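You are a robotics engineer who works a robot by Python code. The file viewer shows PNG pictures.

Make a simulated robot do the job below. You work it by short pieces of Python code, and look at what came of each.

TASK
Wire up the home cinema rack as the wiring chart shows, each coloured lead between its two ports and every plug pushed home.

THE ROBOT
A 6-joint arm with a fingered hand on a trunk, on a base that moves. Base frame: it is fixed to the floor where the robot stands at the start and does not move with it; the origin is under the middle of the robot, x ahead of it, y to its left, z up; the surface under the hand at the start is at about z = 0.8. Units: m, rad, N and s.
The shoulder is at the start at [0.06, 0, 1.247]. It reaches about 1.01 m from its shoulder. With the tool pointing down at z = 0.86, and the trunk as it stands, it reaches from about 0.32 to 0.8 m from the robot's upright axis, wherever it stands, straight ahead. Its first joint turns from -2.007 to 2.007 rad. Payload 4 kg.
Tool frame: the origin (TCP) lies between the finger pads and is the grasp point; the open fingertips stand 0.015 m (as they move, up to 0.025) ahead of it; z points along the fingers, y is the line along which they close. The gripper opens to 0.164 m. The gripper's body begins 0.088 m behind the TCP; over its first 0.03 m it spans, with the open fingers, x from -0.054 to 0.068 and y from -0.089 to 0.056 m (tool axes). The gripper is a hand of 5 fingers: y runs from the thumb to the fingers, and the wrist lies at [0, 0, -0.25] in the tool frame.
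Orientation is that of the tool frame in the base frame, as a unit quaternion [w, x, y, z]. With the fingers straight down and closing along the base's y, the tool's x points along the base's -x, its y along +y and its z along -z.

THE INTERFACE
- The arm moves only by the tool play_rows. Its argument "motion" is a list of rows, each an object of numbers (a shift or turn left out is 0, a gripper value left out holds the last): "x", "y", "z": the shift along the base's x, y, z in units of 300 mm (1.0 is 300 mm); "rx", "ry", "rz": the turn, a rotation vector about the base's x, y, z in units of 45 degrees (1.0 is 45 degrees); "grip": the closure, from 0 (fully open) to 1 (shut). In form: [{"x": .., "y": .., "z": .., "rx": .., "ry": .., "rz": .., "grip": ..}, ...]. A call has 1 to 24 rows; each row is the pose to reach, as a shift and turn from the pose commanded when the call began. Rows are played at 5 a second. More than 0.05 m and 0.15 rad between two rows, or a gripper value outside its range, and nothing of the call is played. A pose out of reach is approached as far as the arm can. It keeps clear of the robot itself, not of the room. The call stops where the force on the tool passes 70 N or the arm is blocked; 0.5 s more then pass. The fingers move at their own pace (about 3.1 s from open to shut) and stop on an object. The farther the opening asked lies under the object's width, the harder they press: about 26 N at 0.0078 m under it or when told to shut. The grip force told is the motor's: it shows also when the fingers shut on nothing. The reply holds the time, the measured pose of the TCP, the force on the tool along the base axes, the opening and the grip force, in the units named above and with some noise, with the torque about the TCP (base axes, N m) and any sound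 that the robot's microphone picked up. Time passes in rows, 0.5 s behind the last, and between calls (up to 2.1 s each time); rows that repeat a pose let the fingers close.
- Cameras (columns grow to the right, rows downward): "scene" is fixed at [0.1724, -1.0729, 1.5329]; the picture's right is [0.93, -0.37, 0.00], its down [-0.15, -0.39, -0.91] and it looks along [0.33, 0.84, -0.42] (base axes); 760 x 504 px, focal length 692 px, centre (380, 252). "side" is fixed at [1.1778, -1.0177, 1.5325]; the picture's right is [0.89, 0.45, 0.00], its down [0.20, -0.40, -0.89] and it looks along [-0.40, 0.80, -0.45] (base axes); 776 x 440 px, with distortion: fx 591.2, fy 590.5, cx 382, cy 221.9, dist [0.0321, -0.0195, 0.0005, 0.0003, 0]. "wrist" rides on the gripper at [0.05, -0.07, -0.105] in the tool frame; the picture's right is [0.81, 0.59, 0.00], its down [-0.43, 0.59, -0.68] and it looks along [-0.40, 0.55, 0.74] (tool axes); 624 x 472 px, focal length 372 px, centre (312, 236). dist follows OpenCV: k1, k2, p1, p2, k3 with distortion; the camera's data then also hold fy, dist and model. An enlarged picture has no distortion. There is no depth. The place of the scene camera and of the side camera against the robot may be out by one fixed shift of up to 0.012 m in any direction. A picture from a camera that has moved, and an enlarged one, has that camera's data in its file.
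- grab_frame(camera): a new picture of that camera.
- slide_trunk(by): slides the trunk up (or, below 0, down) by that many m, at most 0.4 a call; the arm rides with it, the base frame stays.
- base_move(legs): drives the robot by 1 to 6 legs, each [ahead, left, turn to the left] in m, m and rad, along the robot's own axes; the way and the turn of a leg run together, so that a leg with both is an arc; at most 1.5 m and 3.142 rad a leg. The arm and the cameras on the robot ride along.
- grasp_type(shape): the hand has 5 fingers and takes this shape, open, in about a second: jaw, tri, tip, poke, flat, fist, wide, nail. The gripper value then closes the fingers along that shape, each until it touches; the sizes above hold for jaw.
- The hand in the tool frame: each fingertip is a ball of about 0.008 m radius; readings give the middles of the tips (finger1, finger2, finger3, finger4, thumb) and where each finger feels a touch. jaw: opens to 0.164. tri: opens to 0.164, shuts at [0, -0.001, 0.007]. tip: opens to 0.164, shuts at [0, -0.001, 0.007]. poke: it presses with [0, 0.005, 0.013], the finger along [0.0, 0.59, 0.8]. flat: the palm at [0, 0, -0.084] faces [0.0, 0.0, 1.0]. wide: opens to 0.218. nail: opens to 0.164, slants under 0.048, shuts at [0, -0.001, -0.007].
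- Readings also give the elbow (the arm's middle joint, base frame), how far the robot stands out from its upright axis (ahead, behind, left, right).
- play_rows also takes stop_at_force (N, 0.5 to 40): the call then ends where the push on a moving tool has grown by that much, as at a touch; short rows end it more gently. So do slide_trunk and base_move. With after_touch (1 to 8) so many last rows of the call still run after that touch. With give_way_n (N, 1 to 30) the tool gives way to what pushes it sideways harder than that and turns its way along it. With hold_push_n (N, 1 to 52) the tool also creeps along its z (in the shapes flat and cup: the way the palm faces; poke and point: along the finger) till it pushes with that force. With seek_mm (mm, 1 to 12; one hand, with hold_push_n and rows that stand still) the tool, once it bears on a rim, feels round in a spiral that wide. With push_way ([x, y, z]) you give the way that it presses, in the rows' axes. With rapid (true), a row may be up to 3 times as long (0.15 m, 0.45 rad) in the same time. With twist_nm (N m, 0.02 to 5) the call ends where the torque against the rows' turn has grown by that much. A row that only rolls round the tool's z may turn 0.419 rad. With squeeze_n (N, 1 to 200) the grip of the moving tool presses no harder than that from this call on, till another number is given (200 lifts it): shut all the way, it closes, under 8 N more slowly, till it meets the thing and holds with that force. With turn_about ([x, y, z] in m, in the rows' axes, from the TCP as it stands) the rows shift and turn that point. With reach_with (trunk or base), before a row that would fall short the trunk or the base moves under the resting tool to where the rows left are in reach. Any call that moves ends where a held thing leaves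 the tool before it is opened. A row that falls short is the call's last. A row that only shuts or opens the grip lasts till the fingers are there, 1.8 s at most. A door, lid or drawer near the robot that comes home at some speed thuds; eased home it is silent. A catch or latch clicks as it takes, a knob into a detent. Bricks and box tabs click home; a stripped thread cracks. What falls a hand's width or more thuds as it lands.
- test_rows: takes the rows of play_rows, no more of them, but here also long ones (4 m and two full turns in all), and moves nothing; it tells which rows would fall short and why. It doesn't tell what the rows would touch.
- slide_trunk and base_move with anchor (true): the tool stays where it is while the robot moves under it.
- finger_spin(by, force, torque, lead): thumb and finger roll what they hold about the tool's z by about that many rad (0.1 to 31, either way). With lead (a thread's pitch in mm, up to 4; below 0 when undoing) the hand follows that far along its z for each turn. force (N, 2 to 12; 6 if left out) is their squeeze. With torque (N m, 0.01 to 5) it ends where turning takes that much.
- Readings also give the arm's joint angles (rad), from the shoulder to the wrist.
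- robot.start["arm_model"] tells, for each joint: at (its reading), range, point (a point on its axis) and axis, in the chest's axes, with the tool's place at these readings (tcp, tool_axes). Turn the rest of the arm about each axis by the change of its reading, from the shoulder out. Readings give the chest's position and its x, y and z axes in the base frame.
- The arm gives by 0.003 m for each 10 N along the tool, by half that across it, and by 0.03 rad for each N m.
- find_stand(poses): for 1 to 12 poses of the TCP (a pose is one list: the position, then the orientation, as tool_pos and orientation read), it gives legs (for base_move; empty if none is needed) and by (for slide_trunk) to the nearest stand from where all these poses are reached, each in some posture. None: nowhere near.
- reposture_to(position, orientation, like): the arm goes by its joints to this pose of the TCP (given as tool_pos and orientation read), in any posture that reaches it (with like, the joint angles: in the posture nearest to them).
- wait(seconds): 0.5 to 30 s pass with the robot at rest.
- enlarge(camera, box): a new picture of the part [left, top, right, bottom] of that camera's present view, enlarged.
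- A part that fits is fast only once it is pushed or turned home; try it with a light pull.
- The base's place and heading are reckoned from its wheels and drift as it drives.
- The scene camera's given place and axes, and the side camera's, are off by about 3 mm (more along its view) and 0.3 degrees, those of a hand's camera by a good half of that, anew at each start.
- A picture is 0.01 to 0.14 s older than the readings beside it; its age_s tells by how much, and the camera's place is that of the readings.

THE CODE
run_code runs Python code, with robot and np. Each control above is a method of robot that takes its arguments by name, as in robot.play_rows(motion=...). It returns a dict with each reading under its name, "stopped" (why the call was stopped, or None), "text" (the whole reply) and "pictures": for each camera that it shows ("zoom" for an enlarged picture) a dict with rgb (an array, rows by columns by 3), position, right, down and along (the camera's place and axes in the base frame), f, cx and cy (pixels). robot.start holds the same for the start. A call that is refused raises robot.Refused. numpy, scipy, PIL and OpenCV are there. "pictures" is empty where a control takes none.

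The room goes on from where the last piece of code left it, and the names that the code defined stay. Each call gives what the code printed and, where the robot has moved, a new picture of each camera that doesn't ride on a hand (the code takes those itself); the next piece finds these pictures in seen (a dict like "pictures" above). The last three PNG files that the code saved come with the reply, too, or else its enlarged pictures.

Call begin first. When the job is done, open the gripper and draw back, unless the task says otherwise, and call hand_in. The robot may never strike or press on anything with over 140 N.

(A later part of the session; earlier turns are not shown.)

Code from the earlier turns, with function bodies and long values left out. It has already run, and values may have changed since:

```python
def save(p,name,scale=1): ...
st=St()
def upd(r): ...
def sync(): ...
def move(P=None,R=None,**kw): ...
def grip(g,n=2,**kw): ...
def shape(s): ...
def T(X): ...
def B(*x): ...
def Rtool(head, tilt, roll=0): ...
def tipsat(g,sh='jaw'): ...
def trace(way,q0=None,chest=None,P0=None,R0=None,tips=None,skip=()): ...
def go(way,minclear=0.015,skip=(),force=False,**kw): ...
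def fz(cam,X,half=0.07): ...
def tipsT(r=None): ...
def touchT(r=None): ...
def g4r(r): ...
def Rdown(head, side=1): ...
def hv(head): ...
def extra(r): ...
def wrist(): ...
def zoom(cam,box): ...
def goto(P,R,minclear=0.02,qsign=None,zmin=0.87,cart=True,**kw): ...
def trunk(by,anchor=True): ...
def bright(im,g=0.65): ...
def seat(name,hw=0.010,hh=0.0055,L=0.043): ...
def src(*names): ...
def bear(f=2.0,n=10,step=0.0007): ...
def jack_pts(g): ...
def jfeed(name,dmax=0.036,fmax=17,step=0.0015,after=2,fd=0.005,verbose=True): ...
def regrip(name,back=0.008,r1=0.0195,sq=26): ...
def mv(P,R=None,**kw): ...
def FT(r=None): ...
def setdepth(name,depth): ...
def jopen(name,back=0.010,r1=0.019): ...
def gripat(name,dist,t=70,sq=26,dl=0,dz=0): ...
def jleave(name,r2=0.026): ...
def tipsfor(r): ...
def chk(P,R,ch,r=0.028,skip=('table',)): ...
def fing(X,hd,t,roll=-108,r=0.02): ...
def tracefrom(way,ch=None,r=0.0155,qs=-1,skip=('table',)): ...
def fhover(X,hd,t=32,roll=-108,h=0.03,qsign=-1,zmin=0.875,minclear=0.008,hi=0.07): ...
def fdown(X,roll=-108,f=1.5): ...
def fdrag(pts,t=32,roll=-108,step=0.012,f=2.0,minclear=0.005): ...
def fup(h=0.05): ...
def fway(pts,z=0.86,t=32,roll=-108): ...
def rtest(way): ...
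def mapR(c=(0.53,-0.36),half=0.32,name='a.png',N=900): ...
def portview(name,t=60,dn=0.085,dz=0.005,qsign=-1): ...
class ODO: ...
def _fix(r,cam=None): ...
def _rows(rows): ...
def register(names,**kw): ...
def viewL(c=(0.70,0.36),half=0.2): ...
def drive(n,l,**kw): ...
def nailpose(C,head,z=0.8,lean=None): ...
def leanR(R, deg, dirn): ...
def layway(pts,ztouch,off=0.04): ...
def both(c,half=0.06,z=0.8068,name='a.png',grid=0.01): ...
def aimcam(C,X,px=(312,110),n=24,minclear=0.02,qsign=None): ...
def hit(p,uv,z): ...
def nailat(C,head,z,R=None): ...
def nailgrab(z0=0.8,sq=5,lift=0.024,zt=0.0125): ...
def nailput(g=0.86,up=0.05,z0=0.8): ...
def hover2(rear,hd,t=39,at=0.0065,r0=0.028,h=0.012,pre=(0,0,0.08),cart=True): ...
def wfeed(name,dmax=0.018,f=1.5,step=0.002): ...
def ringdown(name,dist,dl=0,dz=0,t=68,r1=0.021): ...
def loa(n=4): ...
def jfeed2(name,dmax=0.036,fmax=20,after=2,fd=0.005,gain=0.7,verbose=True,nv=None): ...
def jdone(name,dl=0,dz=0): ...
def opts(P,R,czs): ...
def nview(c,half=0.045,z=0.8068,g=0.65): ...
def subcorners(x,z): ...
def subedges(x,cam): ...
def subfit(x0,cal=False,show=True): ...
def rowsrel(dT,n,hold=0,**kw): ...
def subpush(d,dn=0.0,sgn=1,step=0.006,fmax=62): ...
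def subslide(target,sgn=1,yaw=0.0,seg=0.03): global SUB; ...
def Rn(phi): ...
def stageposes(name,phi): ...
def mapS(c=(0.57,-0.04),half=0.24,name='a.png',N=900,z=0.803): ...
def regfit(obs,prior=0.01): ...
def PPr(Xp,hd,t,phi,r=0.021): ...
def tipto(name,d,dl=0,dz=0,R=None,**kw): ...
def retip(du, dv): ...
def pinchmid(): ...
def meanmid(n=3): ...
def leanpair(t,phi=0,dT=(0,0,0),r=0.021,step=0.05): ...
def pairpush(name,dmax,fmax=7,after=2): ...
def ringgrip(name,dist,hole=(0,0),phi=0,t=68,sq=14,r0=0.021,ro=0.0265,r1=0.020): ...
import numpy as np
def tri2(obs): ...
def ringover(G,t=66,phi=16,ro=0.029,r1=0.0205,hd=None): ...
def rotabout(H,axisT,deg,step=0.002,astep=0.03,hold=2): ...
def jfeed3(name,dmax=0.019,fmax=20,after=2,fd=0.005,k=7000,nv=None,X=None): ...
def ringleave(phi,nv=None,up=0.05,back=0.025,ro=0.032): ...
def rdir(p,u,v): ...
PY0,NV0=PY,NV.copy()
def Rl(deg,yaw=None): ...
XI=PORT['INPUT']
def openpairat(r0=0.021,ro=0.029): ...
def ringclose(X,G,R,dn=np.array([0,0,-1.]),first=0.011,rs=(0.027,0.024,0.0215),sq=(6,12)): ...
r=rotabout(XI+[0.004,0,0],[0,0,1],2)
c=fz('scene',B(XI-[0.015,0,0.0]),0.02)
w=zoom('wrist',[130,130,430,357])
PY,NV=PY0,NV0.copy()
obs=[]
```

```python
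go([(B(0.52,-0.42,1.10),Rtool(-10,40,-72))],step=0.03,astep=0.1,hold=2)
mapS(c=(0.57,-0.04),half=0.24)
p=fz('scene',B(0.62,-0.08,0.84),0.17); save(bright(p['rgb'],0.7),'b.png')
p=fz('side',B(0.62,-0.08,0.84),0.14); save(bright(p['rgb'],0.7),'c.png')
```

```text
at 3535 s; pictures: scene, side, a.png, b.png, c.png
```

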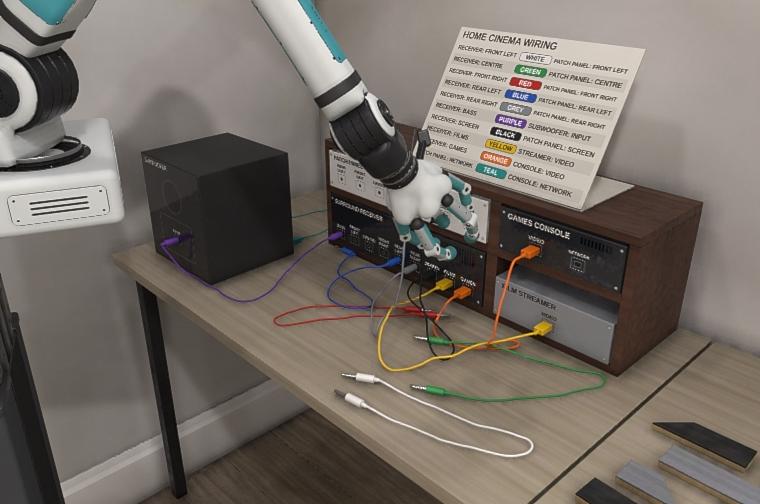

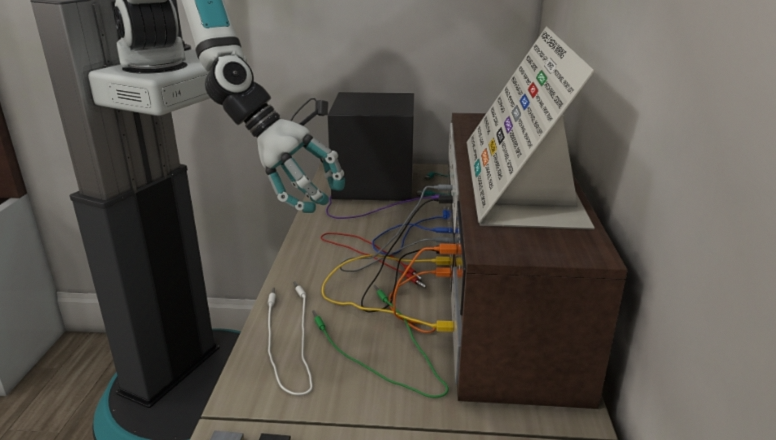

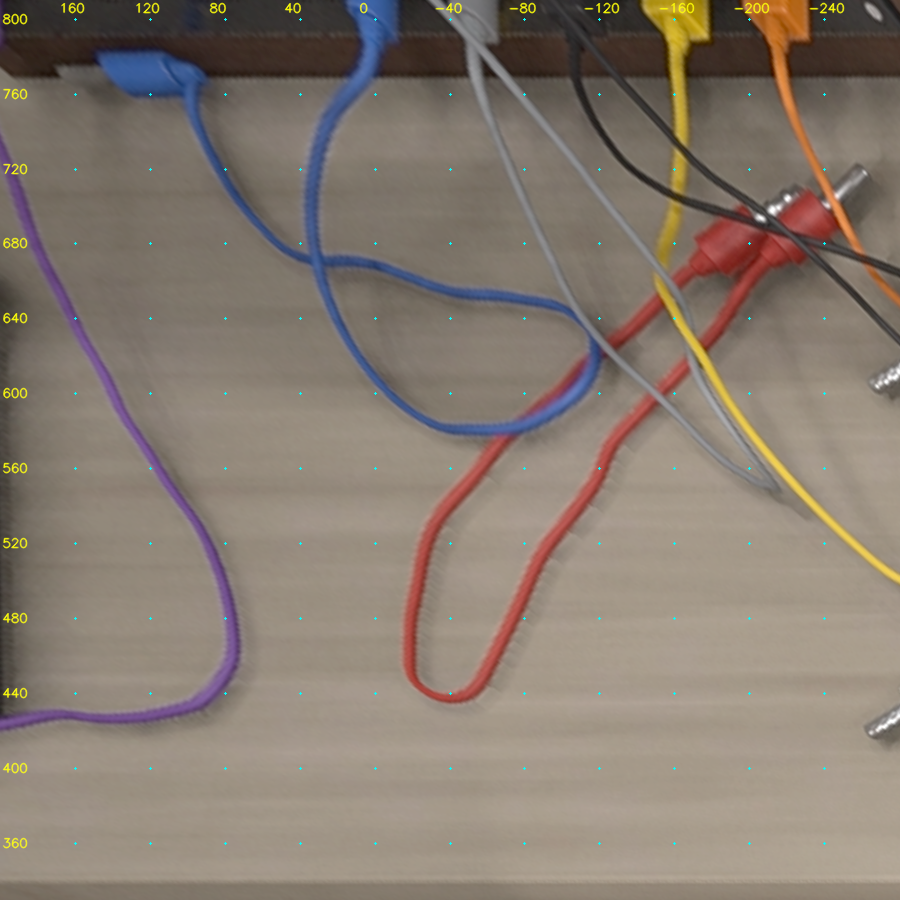

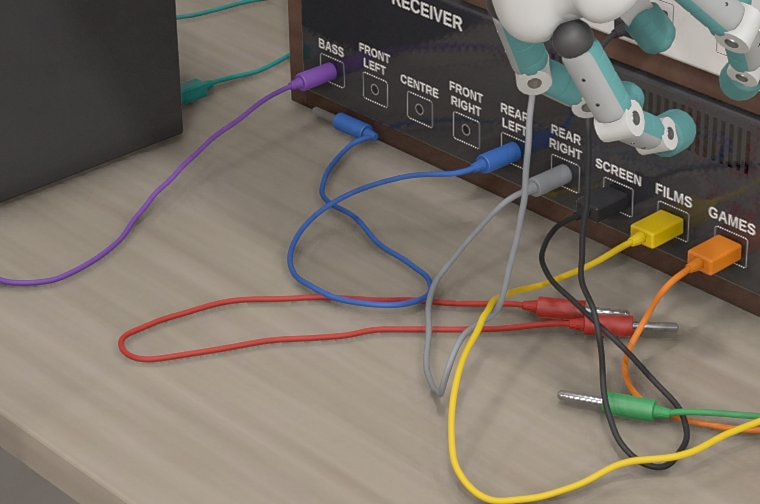

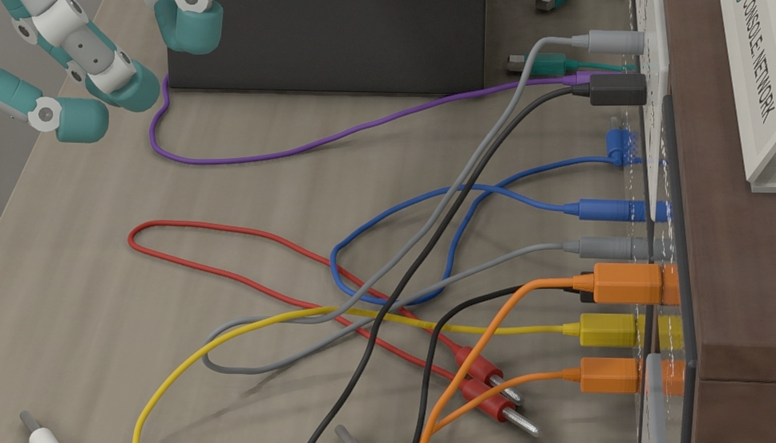

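```python
go([(B(0.47,-0.2,1.08),Rtool(-10,35,-72))],step=0.03,astep=0.1,hold=0)
for h in (90,-90): opts(B(0.4375,-0.04,0.85),Rdown(h),(st.r['chest position'][2],))
shape('nail'); grip(0.89,2,squeeze_n=200)
goto(B(0.4375,-0.04,0.98),Rdown(90),qsign=1,cart=False,zmin=0.95)
nailat((0.4375,-0.04),90,0.85); print(st.r['joint angles'],tipsT())
w=nview((0.4375,-0.04),z=0.803)
```

```text
1.3398 [(0.47, [-0.34, 0.99, 0.0, 2.09, -0.02, 0.06, -0.02], {})]
1.3398 []
[-0.335, 0.981, 0.0, 2.094, 0.03, 0.066, -0.07] [[ 0.4026  0.0744  0.8626]
 [ 0.4527 -0.0286  0.8589]
 [ 0.4531 -0.0487  0.8593]
 [ 0.4022 -0.1519  0.8611]
 [ 0.4221 -0.0383  0.8583]]
at 3552 s; pictures: scene, side, a.png
```

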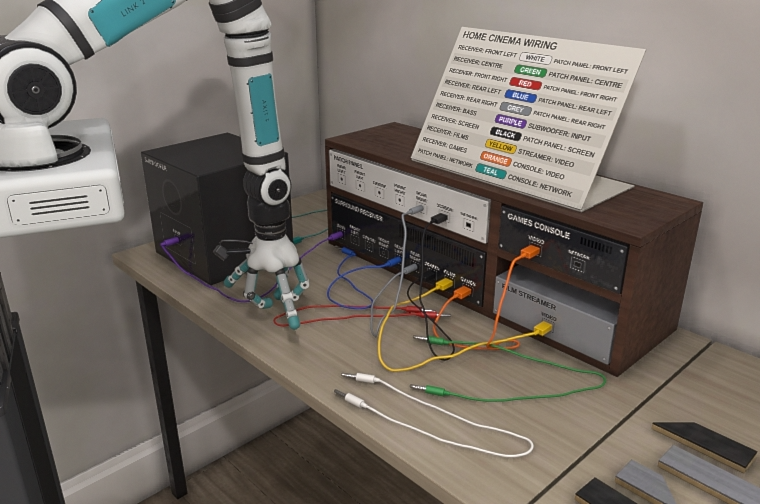

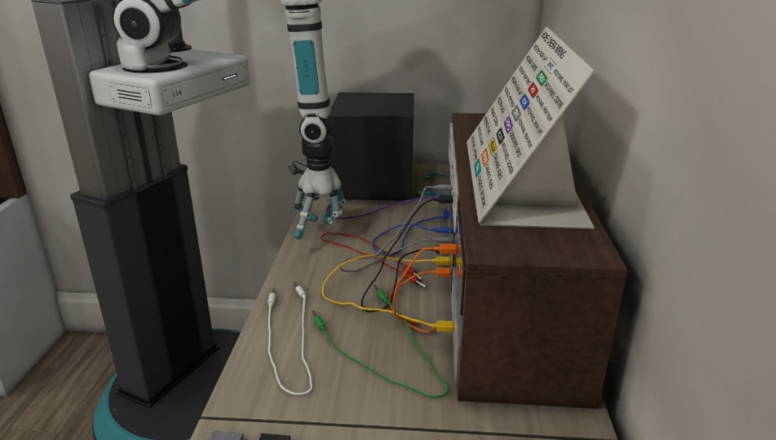

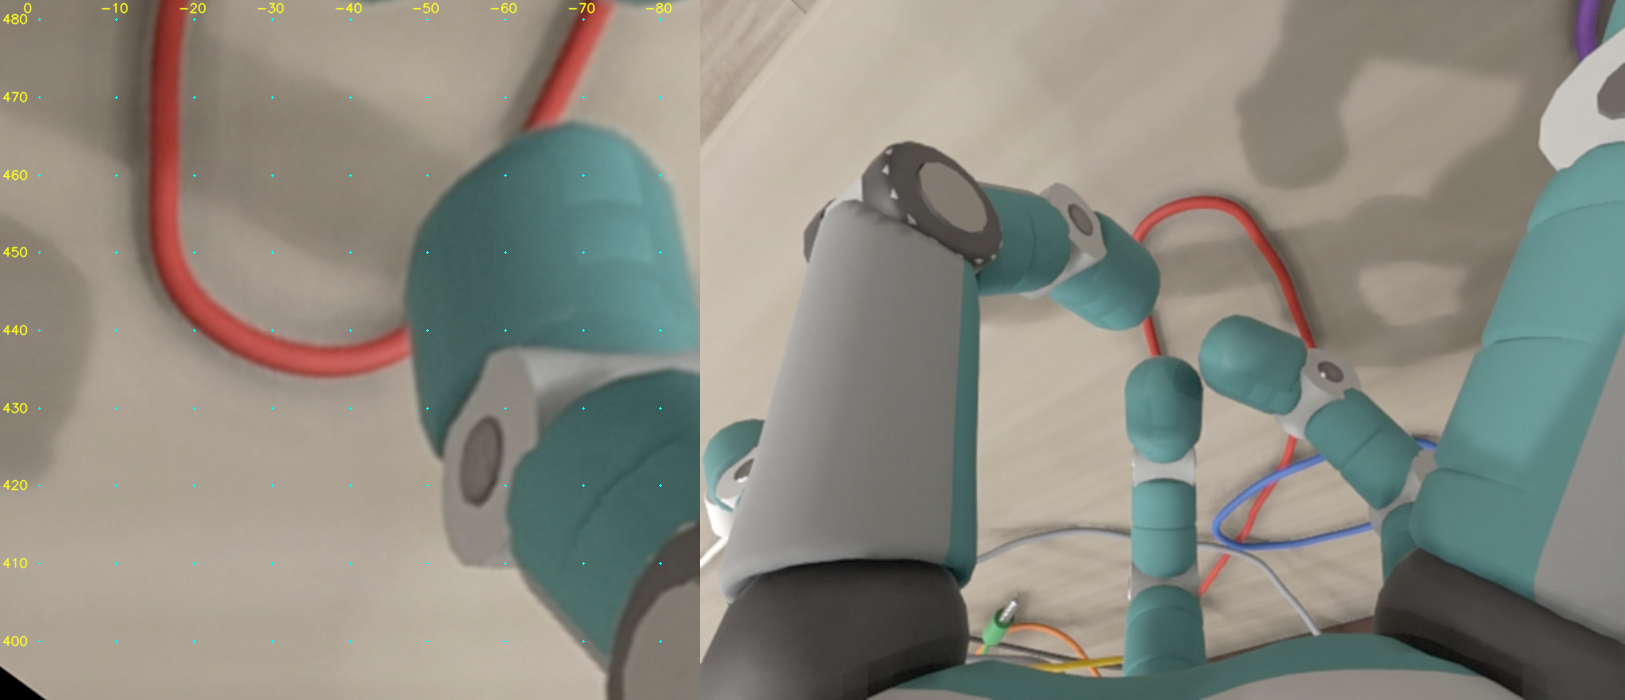

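```python
nailat((0.4385,-0.0372),90,0.83); nailgrab(0.8,sq=5,lift=0.02)
R1=leanR(Rdown(90),14,180); print(T(R1[:,2]))
Wp=[(B(0.425,-0.025,0.87),R1),(B(0.39,0.01,0.92),R1),(B(0.375,0.02,0.99),R1),(B(0.375,0.02,1.05),R1)]
for i in range(1,5):
    tr=trace(Wp[:i],skip=('table',)); print(np.round(tr['q'],2),tr['margin'],tr['maxstep'],tr['clear'])
print(rtest(Wp))
w=wrist(); save(bright(w['rgb'],0.65),'a.png')
```

```text
down [0.7 0.8 4.3] [0.8121 0.8087 0.809  0.8109 0.8081] [2, 5]
0.0001 5.4 [1.6 0.2 5.8] [] None
0.0001 5.0 [ 0.6 -0.   0.3] {} None
[-0.2419  0.     -0.9703]
[-0.38  0.98  0.    1.98 -0.    0.43  0.  ] 0.53 0.1 {}
[-0.47  0.81  0.    2.15  0.05  0.42  0.04] 0.41 0.1 {}
[-0.5   0.59  0.    2.27  0.06  0.53  0.07] 0.3 0.1 {}
[-0.5   0.41  0.    2.31  0.05  0.66  0.08] 0.26 0.1 {}
every row is in reach
fingertips at the last pose, as now bent (base frame): [[0.281, 0.231, 1.054], [0.348, 0.161, 1.051], [0.351, 0.151, 1.051], [0.35, 0.048, 1.056], [0.338, 0.152, 1.054]]
at 3566 s; pictures: scene, side, a.png
```

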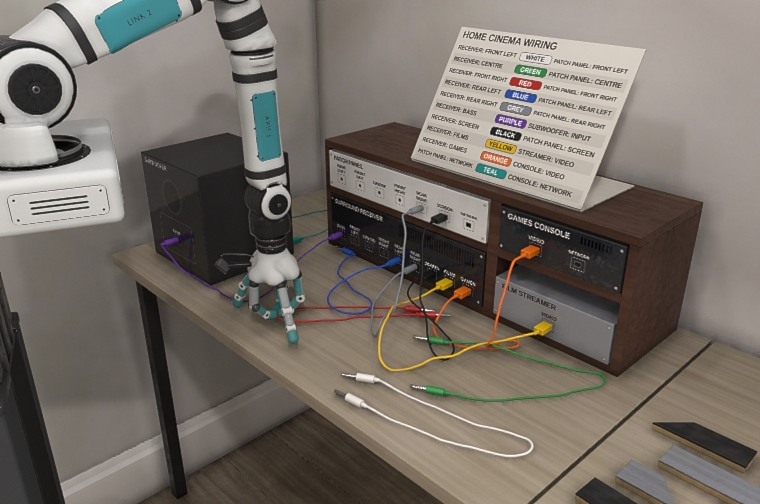

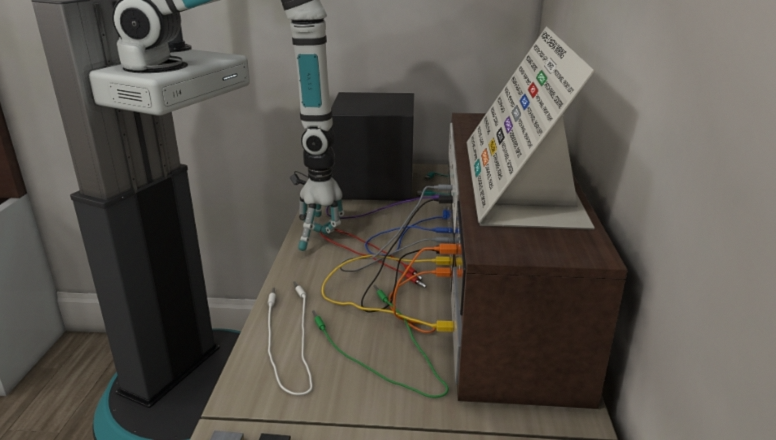

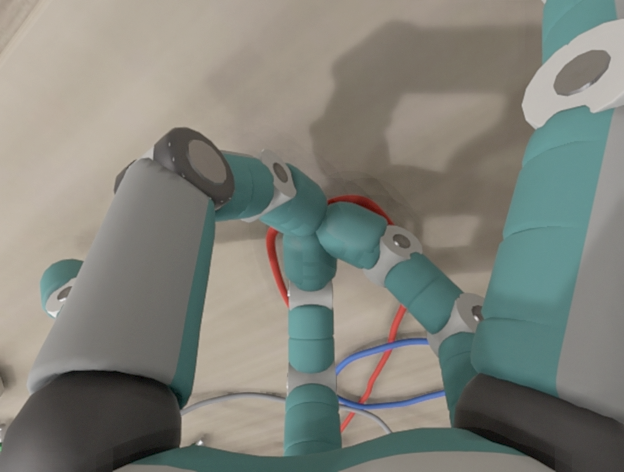

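```python
mv(st.P+[0,0,0.11],step=0.02,hold=0); shape('jaw'); rr=0.04
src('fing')
FI={}
for roll in (-108,-36):
    R=Rtool(90,32,roll); z=(tipsat(0.04)@R.T)[:,2]; FI[roll]=int(np.argmin(z)); print(roll,z.round(3))
print(FI)
for hd in (60,90,120):
    P,R=fing((0.452,-0.037,0.808),hd,32,-108,rr); opts(P,R,(1.34,))
    P,R=fing((0.372,0.13,0.808),hd,32,-108,rr); opts(P,R,(1.34,))
```

```text
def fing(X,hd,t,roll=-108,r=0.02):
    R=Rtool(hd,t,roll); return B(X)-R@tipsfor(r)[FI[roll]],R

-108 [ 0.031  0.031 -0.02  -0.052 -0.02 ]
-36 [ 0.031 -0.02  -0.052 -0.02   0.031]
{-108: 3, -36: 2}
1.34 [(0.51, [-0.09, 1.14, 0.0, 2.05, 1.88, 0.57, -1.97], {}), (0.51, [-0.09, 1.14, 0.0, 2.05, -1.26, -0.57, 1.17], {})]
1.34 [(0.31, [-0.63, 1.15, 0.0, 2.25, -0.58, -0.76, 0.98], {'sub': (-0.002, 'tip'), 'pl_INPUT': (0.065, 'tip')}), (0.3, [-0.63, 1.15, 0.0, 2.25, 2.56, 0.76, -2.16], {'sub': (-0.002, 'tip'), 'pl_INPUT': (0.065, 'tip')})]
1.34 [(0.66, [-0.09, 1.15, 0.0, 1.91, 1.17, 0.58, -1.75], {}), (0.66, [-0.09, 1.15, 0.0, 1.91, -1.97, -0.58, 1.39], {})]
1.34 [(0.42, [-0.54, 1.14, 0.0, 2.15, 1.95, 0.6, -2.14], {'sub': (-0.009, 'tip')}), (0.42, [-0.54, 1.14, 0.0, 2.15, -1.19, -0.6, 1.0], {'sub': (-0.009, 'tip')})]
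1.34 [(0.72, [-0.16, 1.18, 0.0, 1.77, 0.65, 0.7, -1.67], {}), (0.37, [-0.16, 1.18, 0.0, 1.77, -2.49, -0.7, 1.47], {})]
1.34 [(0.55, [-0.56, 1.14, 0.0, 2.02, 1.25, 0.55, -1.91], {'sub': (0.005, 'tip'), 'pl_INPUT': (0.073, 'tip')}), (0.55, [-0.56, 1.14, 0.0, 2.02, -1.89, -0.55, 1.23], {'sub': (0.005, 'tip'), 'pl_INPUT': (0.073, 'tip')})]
at 3569 s; pictures: scene, side
```

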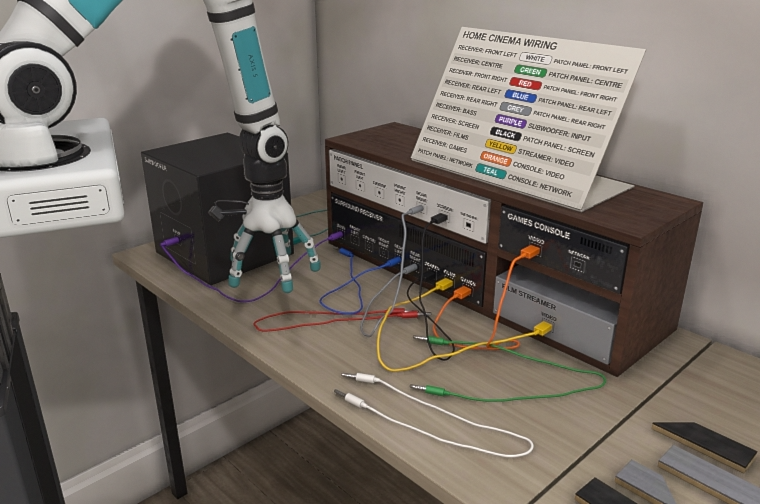

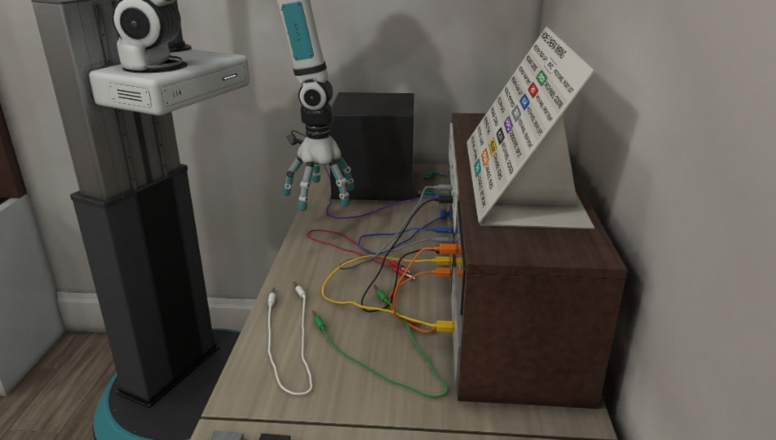

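```python
both((0.53,-0.07),0.17,z=0.803,grid=0.02)
```

```text
at 3569 s; pictures: a.png
```

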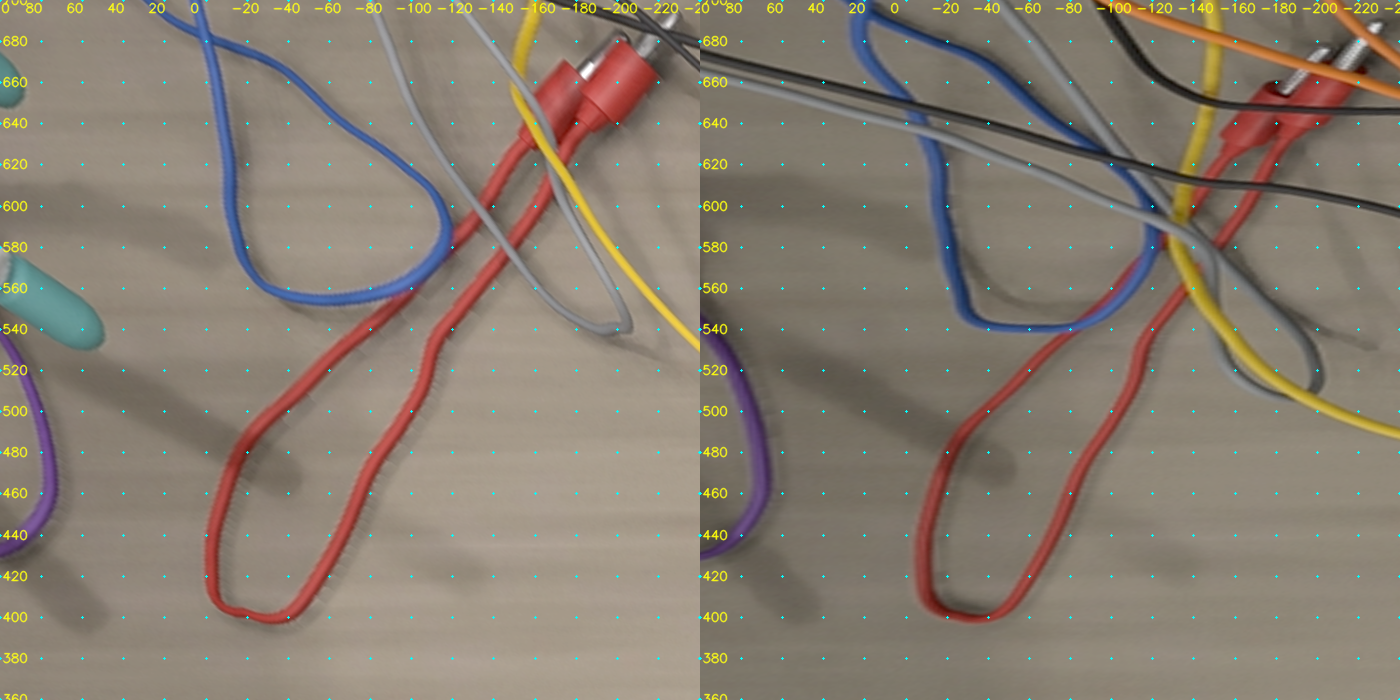

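```python
rr=0.03
fhover((0.423,-0.027),125,qsign=1,zmin=0.9); fdown((0.423,-0.027))
fdrag([(0.392,0.0,125),(0.378,0.05,125),(0.376,0.10,125)])
p=fz('scene',B(0.55,-0.05,0.83),0.17); save(bright(p['rgb'],0.7),'b.png')
```

```text
down [ 0.5 -0.9  2.4] [ 0.4224 -0.0264  0.807 ] {4: [0.4217, -0.0264, 0.8]}
[ 0.394 -0.002  0.807] [ 0.8 -0.9  3.7] [4]  
[0.377 0.051 0.806] [ 0.2 -1.1  2.1] [4]  
[0.377 0.099 0.808] [ 0.2 -0.6  2.5] [4]
at 3591 s; pictures: scene, side, b.png
```

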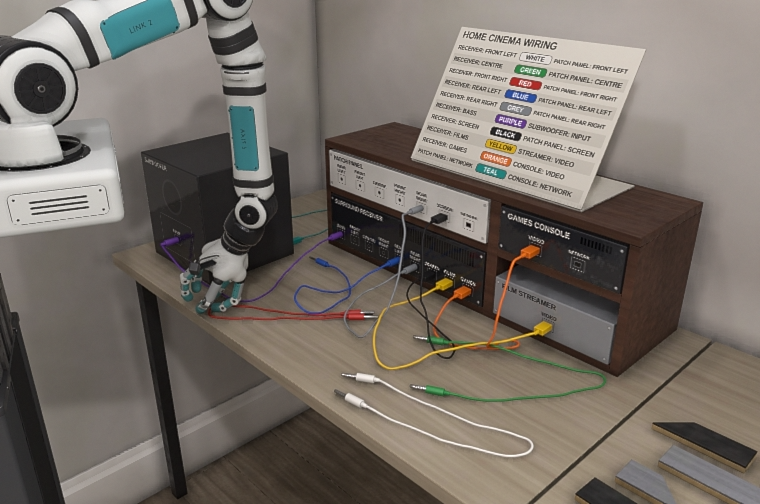

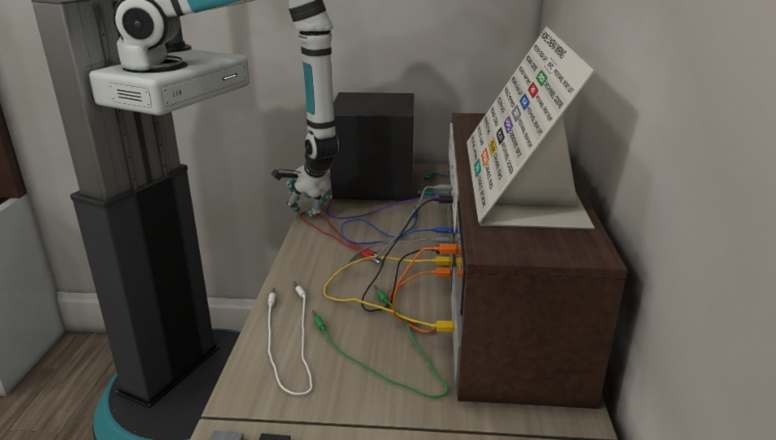

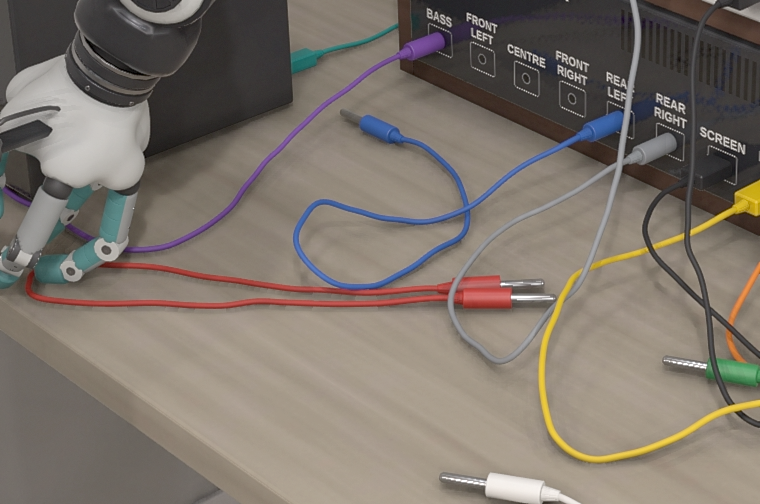

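```python
for hd in (125,140,155):
  for l_ in (0.15,0.19):
    P,R=fing((0.372,l_,0.808),hd,32,-108,rr); tr=trace([(P,R)],skip=('table',)); print(hd,l_,tr['margin'],np.round(tr['q'],2),tr['clear'])
```

```text
125 0.15 0.6 [-0.59  1.16  0.    1.96  1.14  0.57 -1.85] {'sub': (0.012, 'knuckle')}
125 0.19 0.6 [-0.69  1.16  0.    1.93  1.2   0.57 -1.8 ] {'sub': (-0.016, 'knuckle'), 'pl_INPUT': (0.059, 'knuckle')}
140 0.15 0.61 [-0.63  1.17  0.    1.89  0.85  0.61 -1.77] {'sub': (-0.001, 'knuckle')}
140 0.19 0.62 [-0.72  1.17  0.    1.86  0.9   0.62 -1.72] {'sub': (-0.018, 'palm')}
155 0.15 0.62 [-0.67  1.18  0.    1.83  0.61  0.66 -1.74] {'sub': (0.001, 'knuckle')}
155 0.19 0.62 [-0.76  1.19  0.    1.79  0.66  0.68 -1.69] {'sub': (-0.025, 'palm')}
at 3591 s; pictures: none, as the robot has not moved
```

```python
fdrag([(0.374,0.10,100)],t=42)
c0=tipsT()[3].copy(); move(st.P+B(0,-0.005,0.0),hold=0,quiet=True); rr=0.022; grip(g4r(rr),2); fdown(c0[:2]-[0,0.001])
for l_ in (0.15,0.19):
    P,R=fing((0.368,l_,0.808),95,42,-108,rr); tr=trace([(P,R)],skip=('table',)); print(l_,tr['margin'],np.round(tr['q'],2),tr['clear'])
```

```text
[0.374 0.098 0.808] [ 1.8 -0.3  4.6] [4]  
down [ 0.3 -0.9  3.4] [0.3757 0.0992 0.8098] {4: [0.3797, 0.0765, 0.8012]}
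0.15 0.51 [-0.44  1.23  0.    2.06  1.71  0.74 -2.11] {'sub': (0.02, 'knuckle')}
0.19 0.52 [-0.56  1.23  0.    2.05  1.81  0.75 -2.09] {'sub': (0.006, 'knuckle')}
at 3602 s; pictures: scene, side
```

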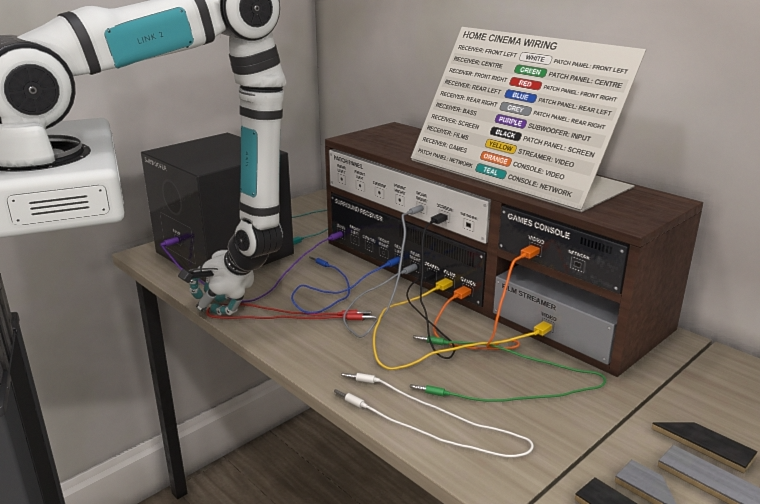

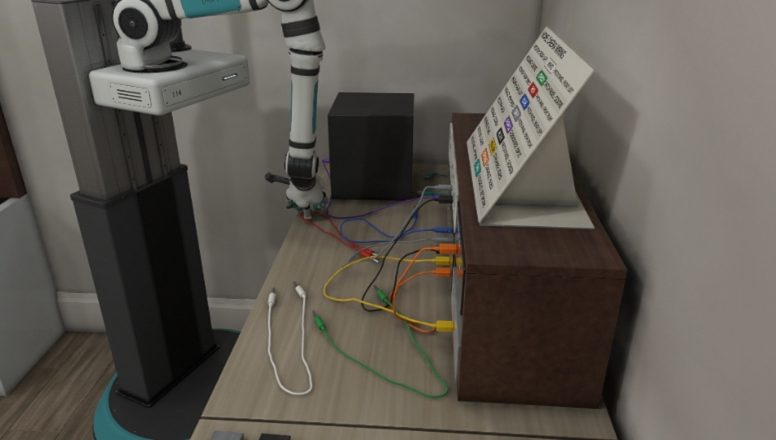

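```python
fdrag([(0.374,0.099,97)],t=35); F=bear(2.0,5); print(tipsT()[3],touchT())
fdrag([(0.367,0.14,95),(0.364,0.18,93)],t=35,minclear=0.003)
p=fz('scene',B(0.5,0.0,0.83),0.17); save(bright(p['rgb'],0.7),'b.png')
```

```text
[0.372 0.098 0.806] [0.8 0.2 2.6] [4]  
[0.3704 0.0973 0.8055] {4: [0.3719, 0.0969, 0.7988]}
[0.368 0.139 0.808] [-0.  -1.2  2.1] [4]  
[0.363 0.18  0.807] [ 0.2 -0.7  2.4] [4]
at 3610 s; pictures: scene, side, b.png
```

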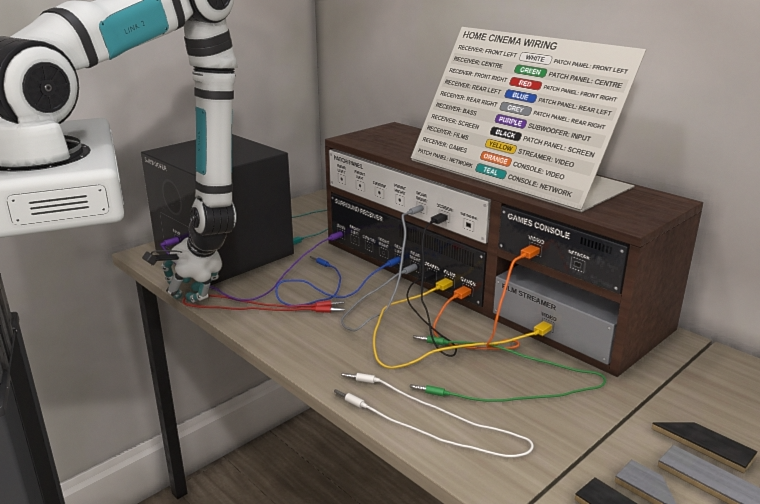

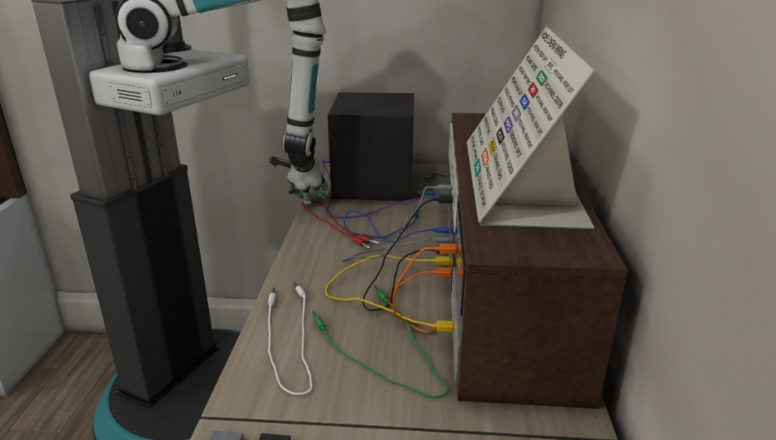

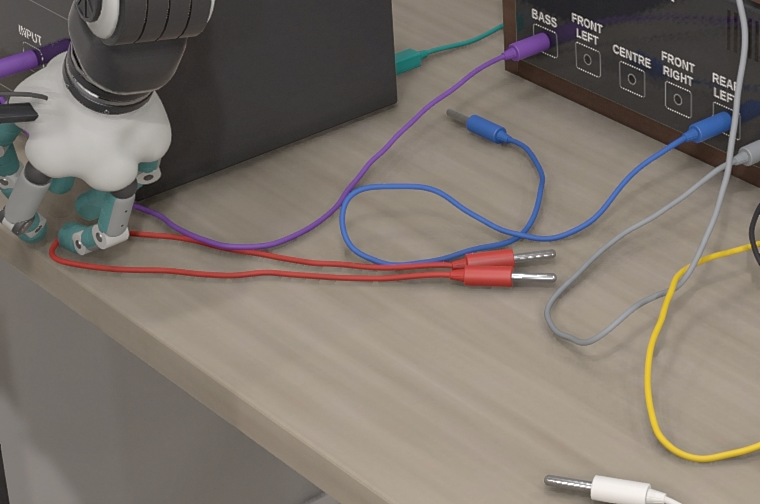

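```python
sync(); mv(st.P+B(0.003,-0.015,0.004),step=0.005,hold=0); mv(st.P+B(0,-0.03,0.06),step=0.015,hold=0)
go([(B(0.40,0.0,1.0),Rtool(110,25,-108)),(B(0.46,-0.25,1.12),Rtool(110,15,-108))],step=0.03,astep=0.1,hold=2)
both((0.55,0.02),0.19,z=0.804,grid=0.02)
p=fz('side',B(0.57,0.0,0.82),0.1); save(bright(p['rgb'],0.7),'b.png')
```

```text
at 3618 s; pictures: scene, side, a.png, b.png
```

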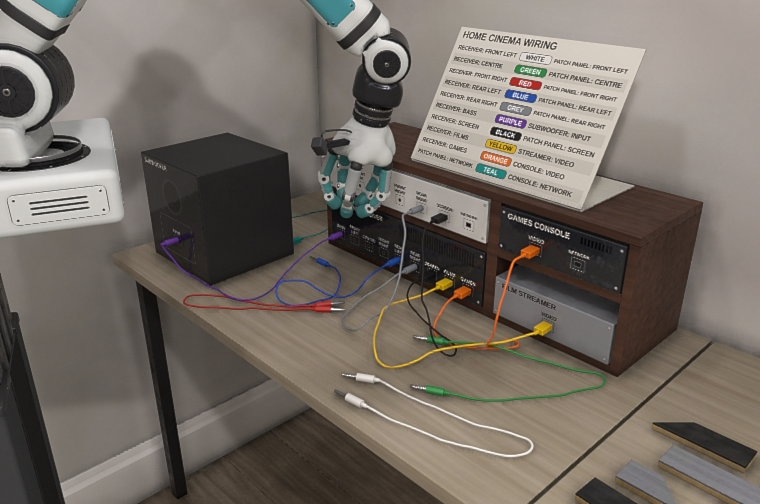

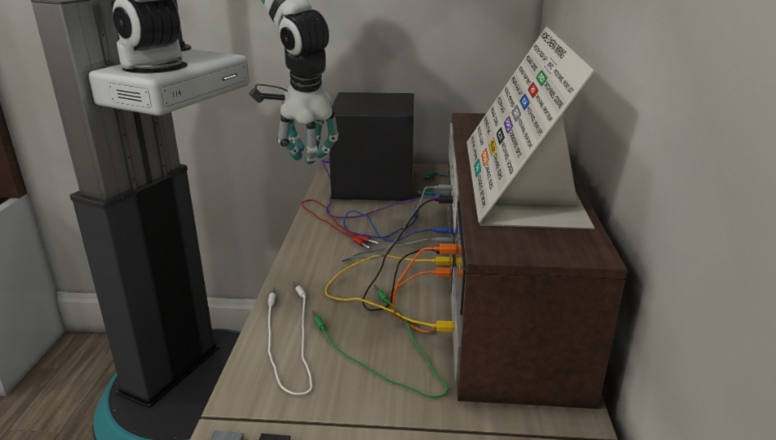

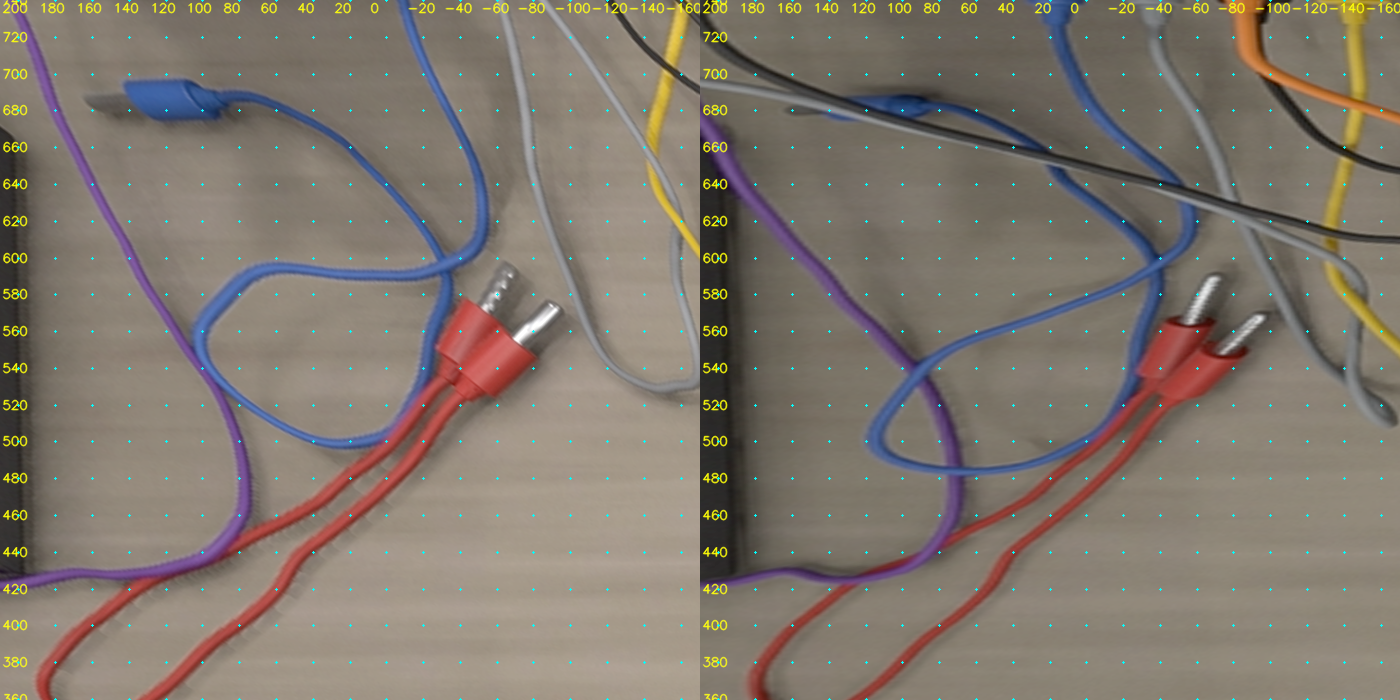

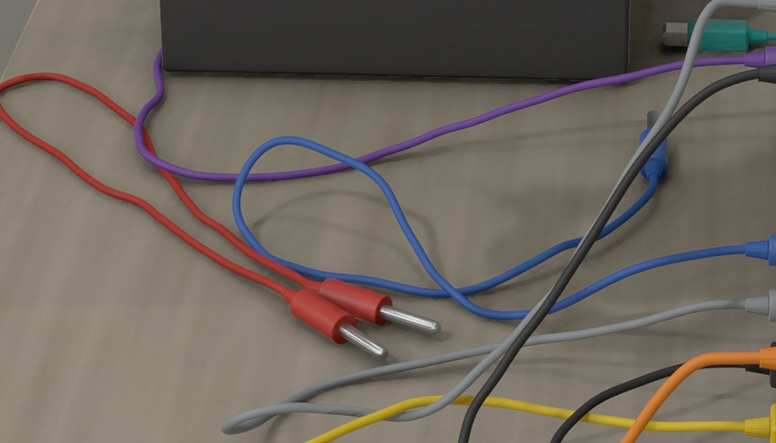

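```python
rr=0.03
goto(*fing((0.553,-0.0595,0.93),-37,30,-108,rr),qsign=-1,cart=False,zmin=0.93)
fhover((0.553,-0.0595),-37,t=30,h=0.03); print(st.r['joint angles'],tipsT()[3])
w=nview((0.55,-0.06),half=0.05)
```

```text
[-0.443, 1.073, 0.0, 1.955, 0.874, -0.447, 1.077] [ 0.5521 -0.0604  0.8374]
at 3629 s; pictures: scene, side, a.png
```

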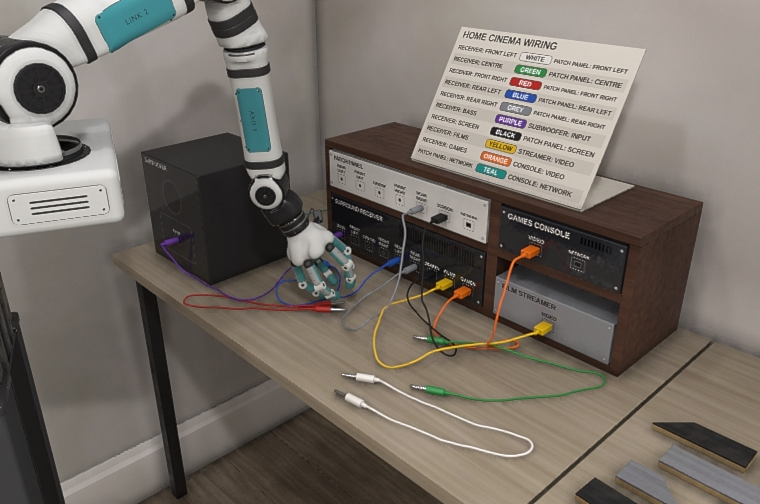

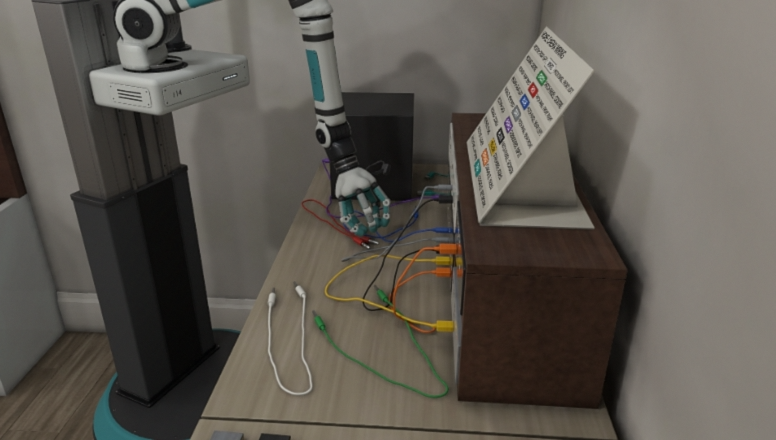

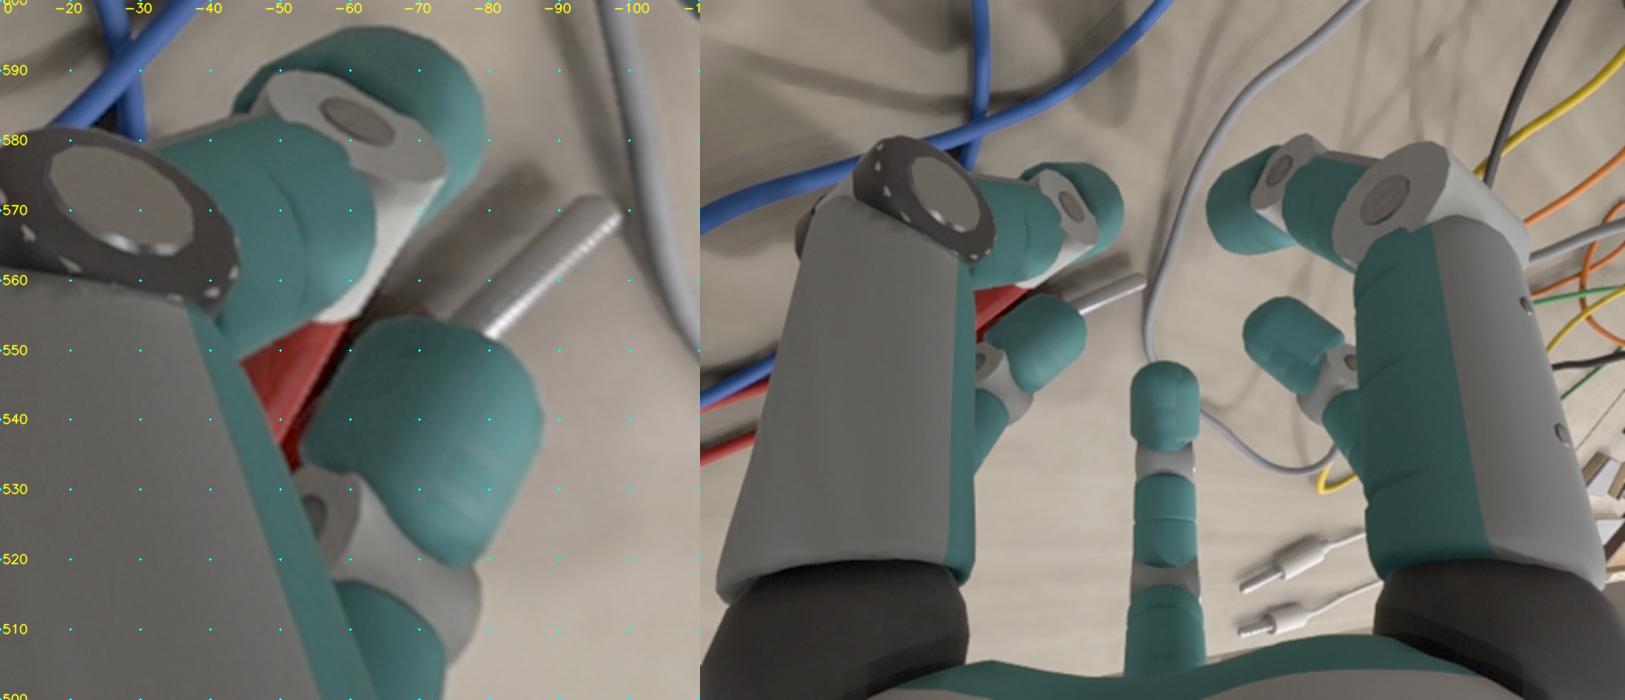

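```python
e=np.array([0.5565,-0.0640])-tipsT()[3][:2]; mv(st.P+B(e[0],e[1],0.823-tipsT()[3][2]),step=0.005)
for i in range(16):
    r=move(st.P+[0,0,-0.001],hold=2,quiet=True); F=T(r['mean force'])
    if F[2]>4 or tipsT()[3][2]<0.8095: break
print(F.round(1),tipsT()[3],touchT())
p=fz('side',B(0.55,-0.06,0.81),0.05); save(bright(p['rgb'],0.7),'b.png')
```

```text
[ 0.1 -0.2 -0.2] [ 0.5549 -0.0645  0.8088] {}
at 3642 s; pictures: scene, side, b.png
```

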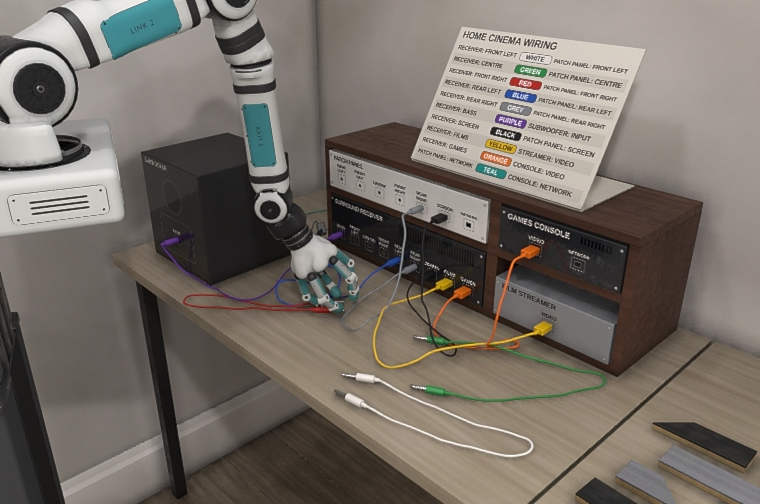

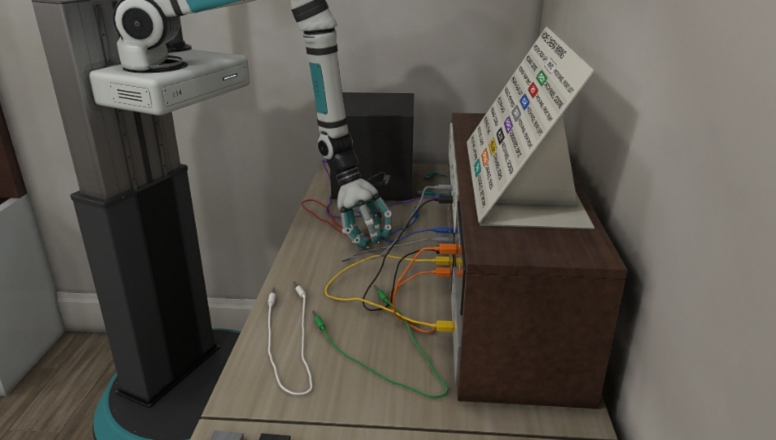

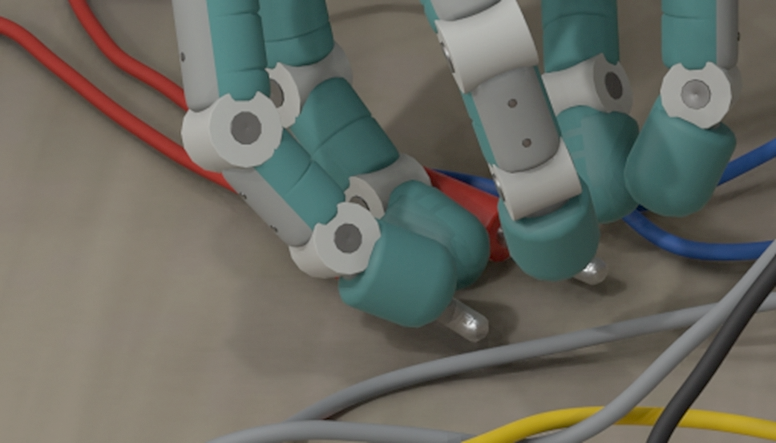

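```python
bear(1.5,4); fdrag([(0.542,-0.056,-37),(0.505,-0.078,-37)],t=30,step=0.006); fup(0.07)
go([(B(0.45,-0.25,1.08),Rtool(-30,25,-108))],step=0.03,astep=0.1,hold=2)
both((0.52,-0.05),0.10,grid=0.01)
```

```text
[ 0.546 -0.055  0.807] [ 0.6 -0.5  2.2] [4]  
[ 0.503 -0.079  0.807] [0.5 0.2 2.1] [4, 5]
at 3656 s; pictures: scene, side, a.png
```

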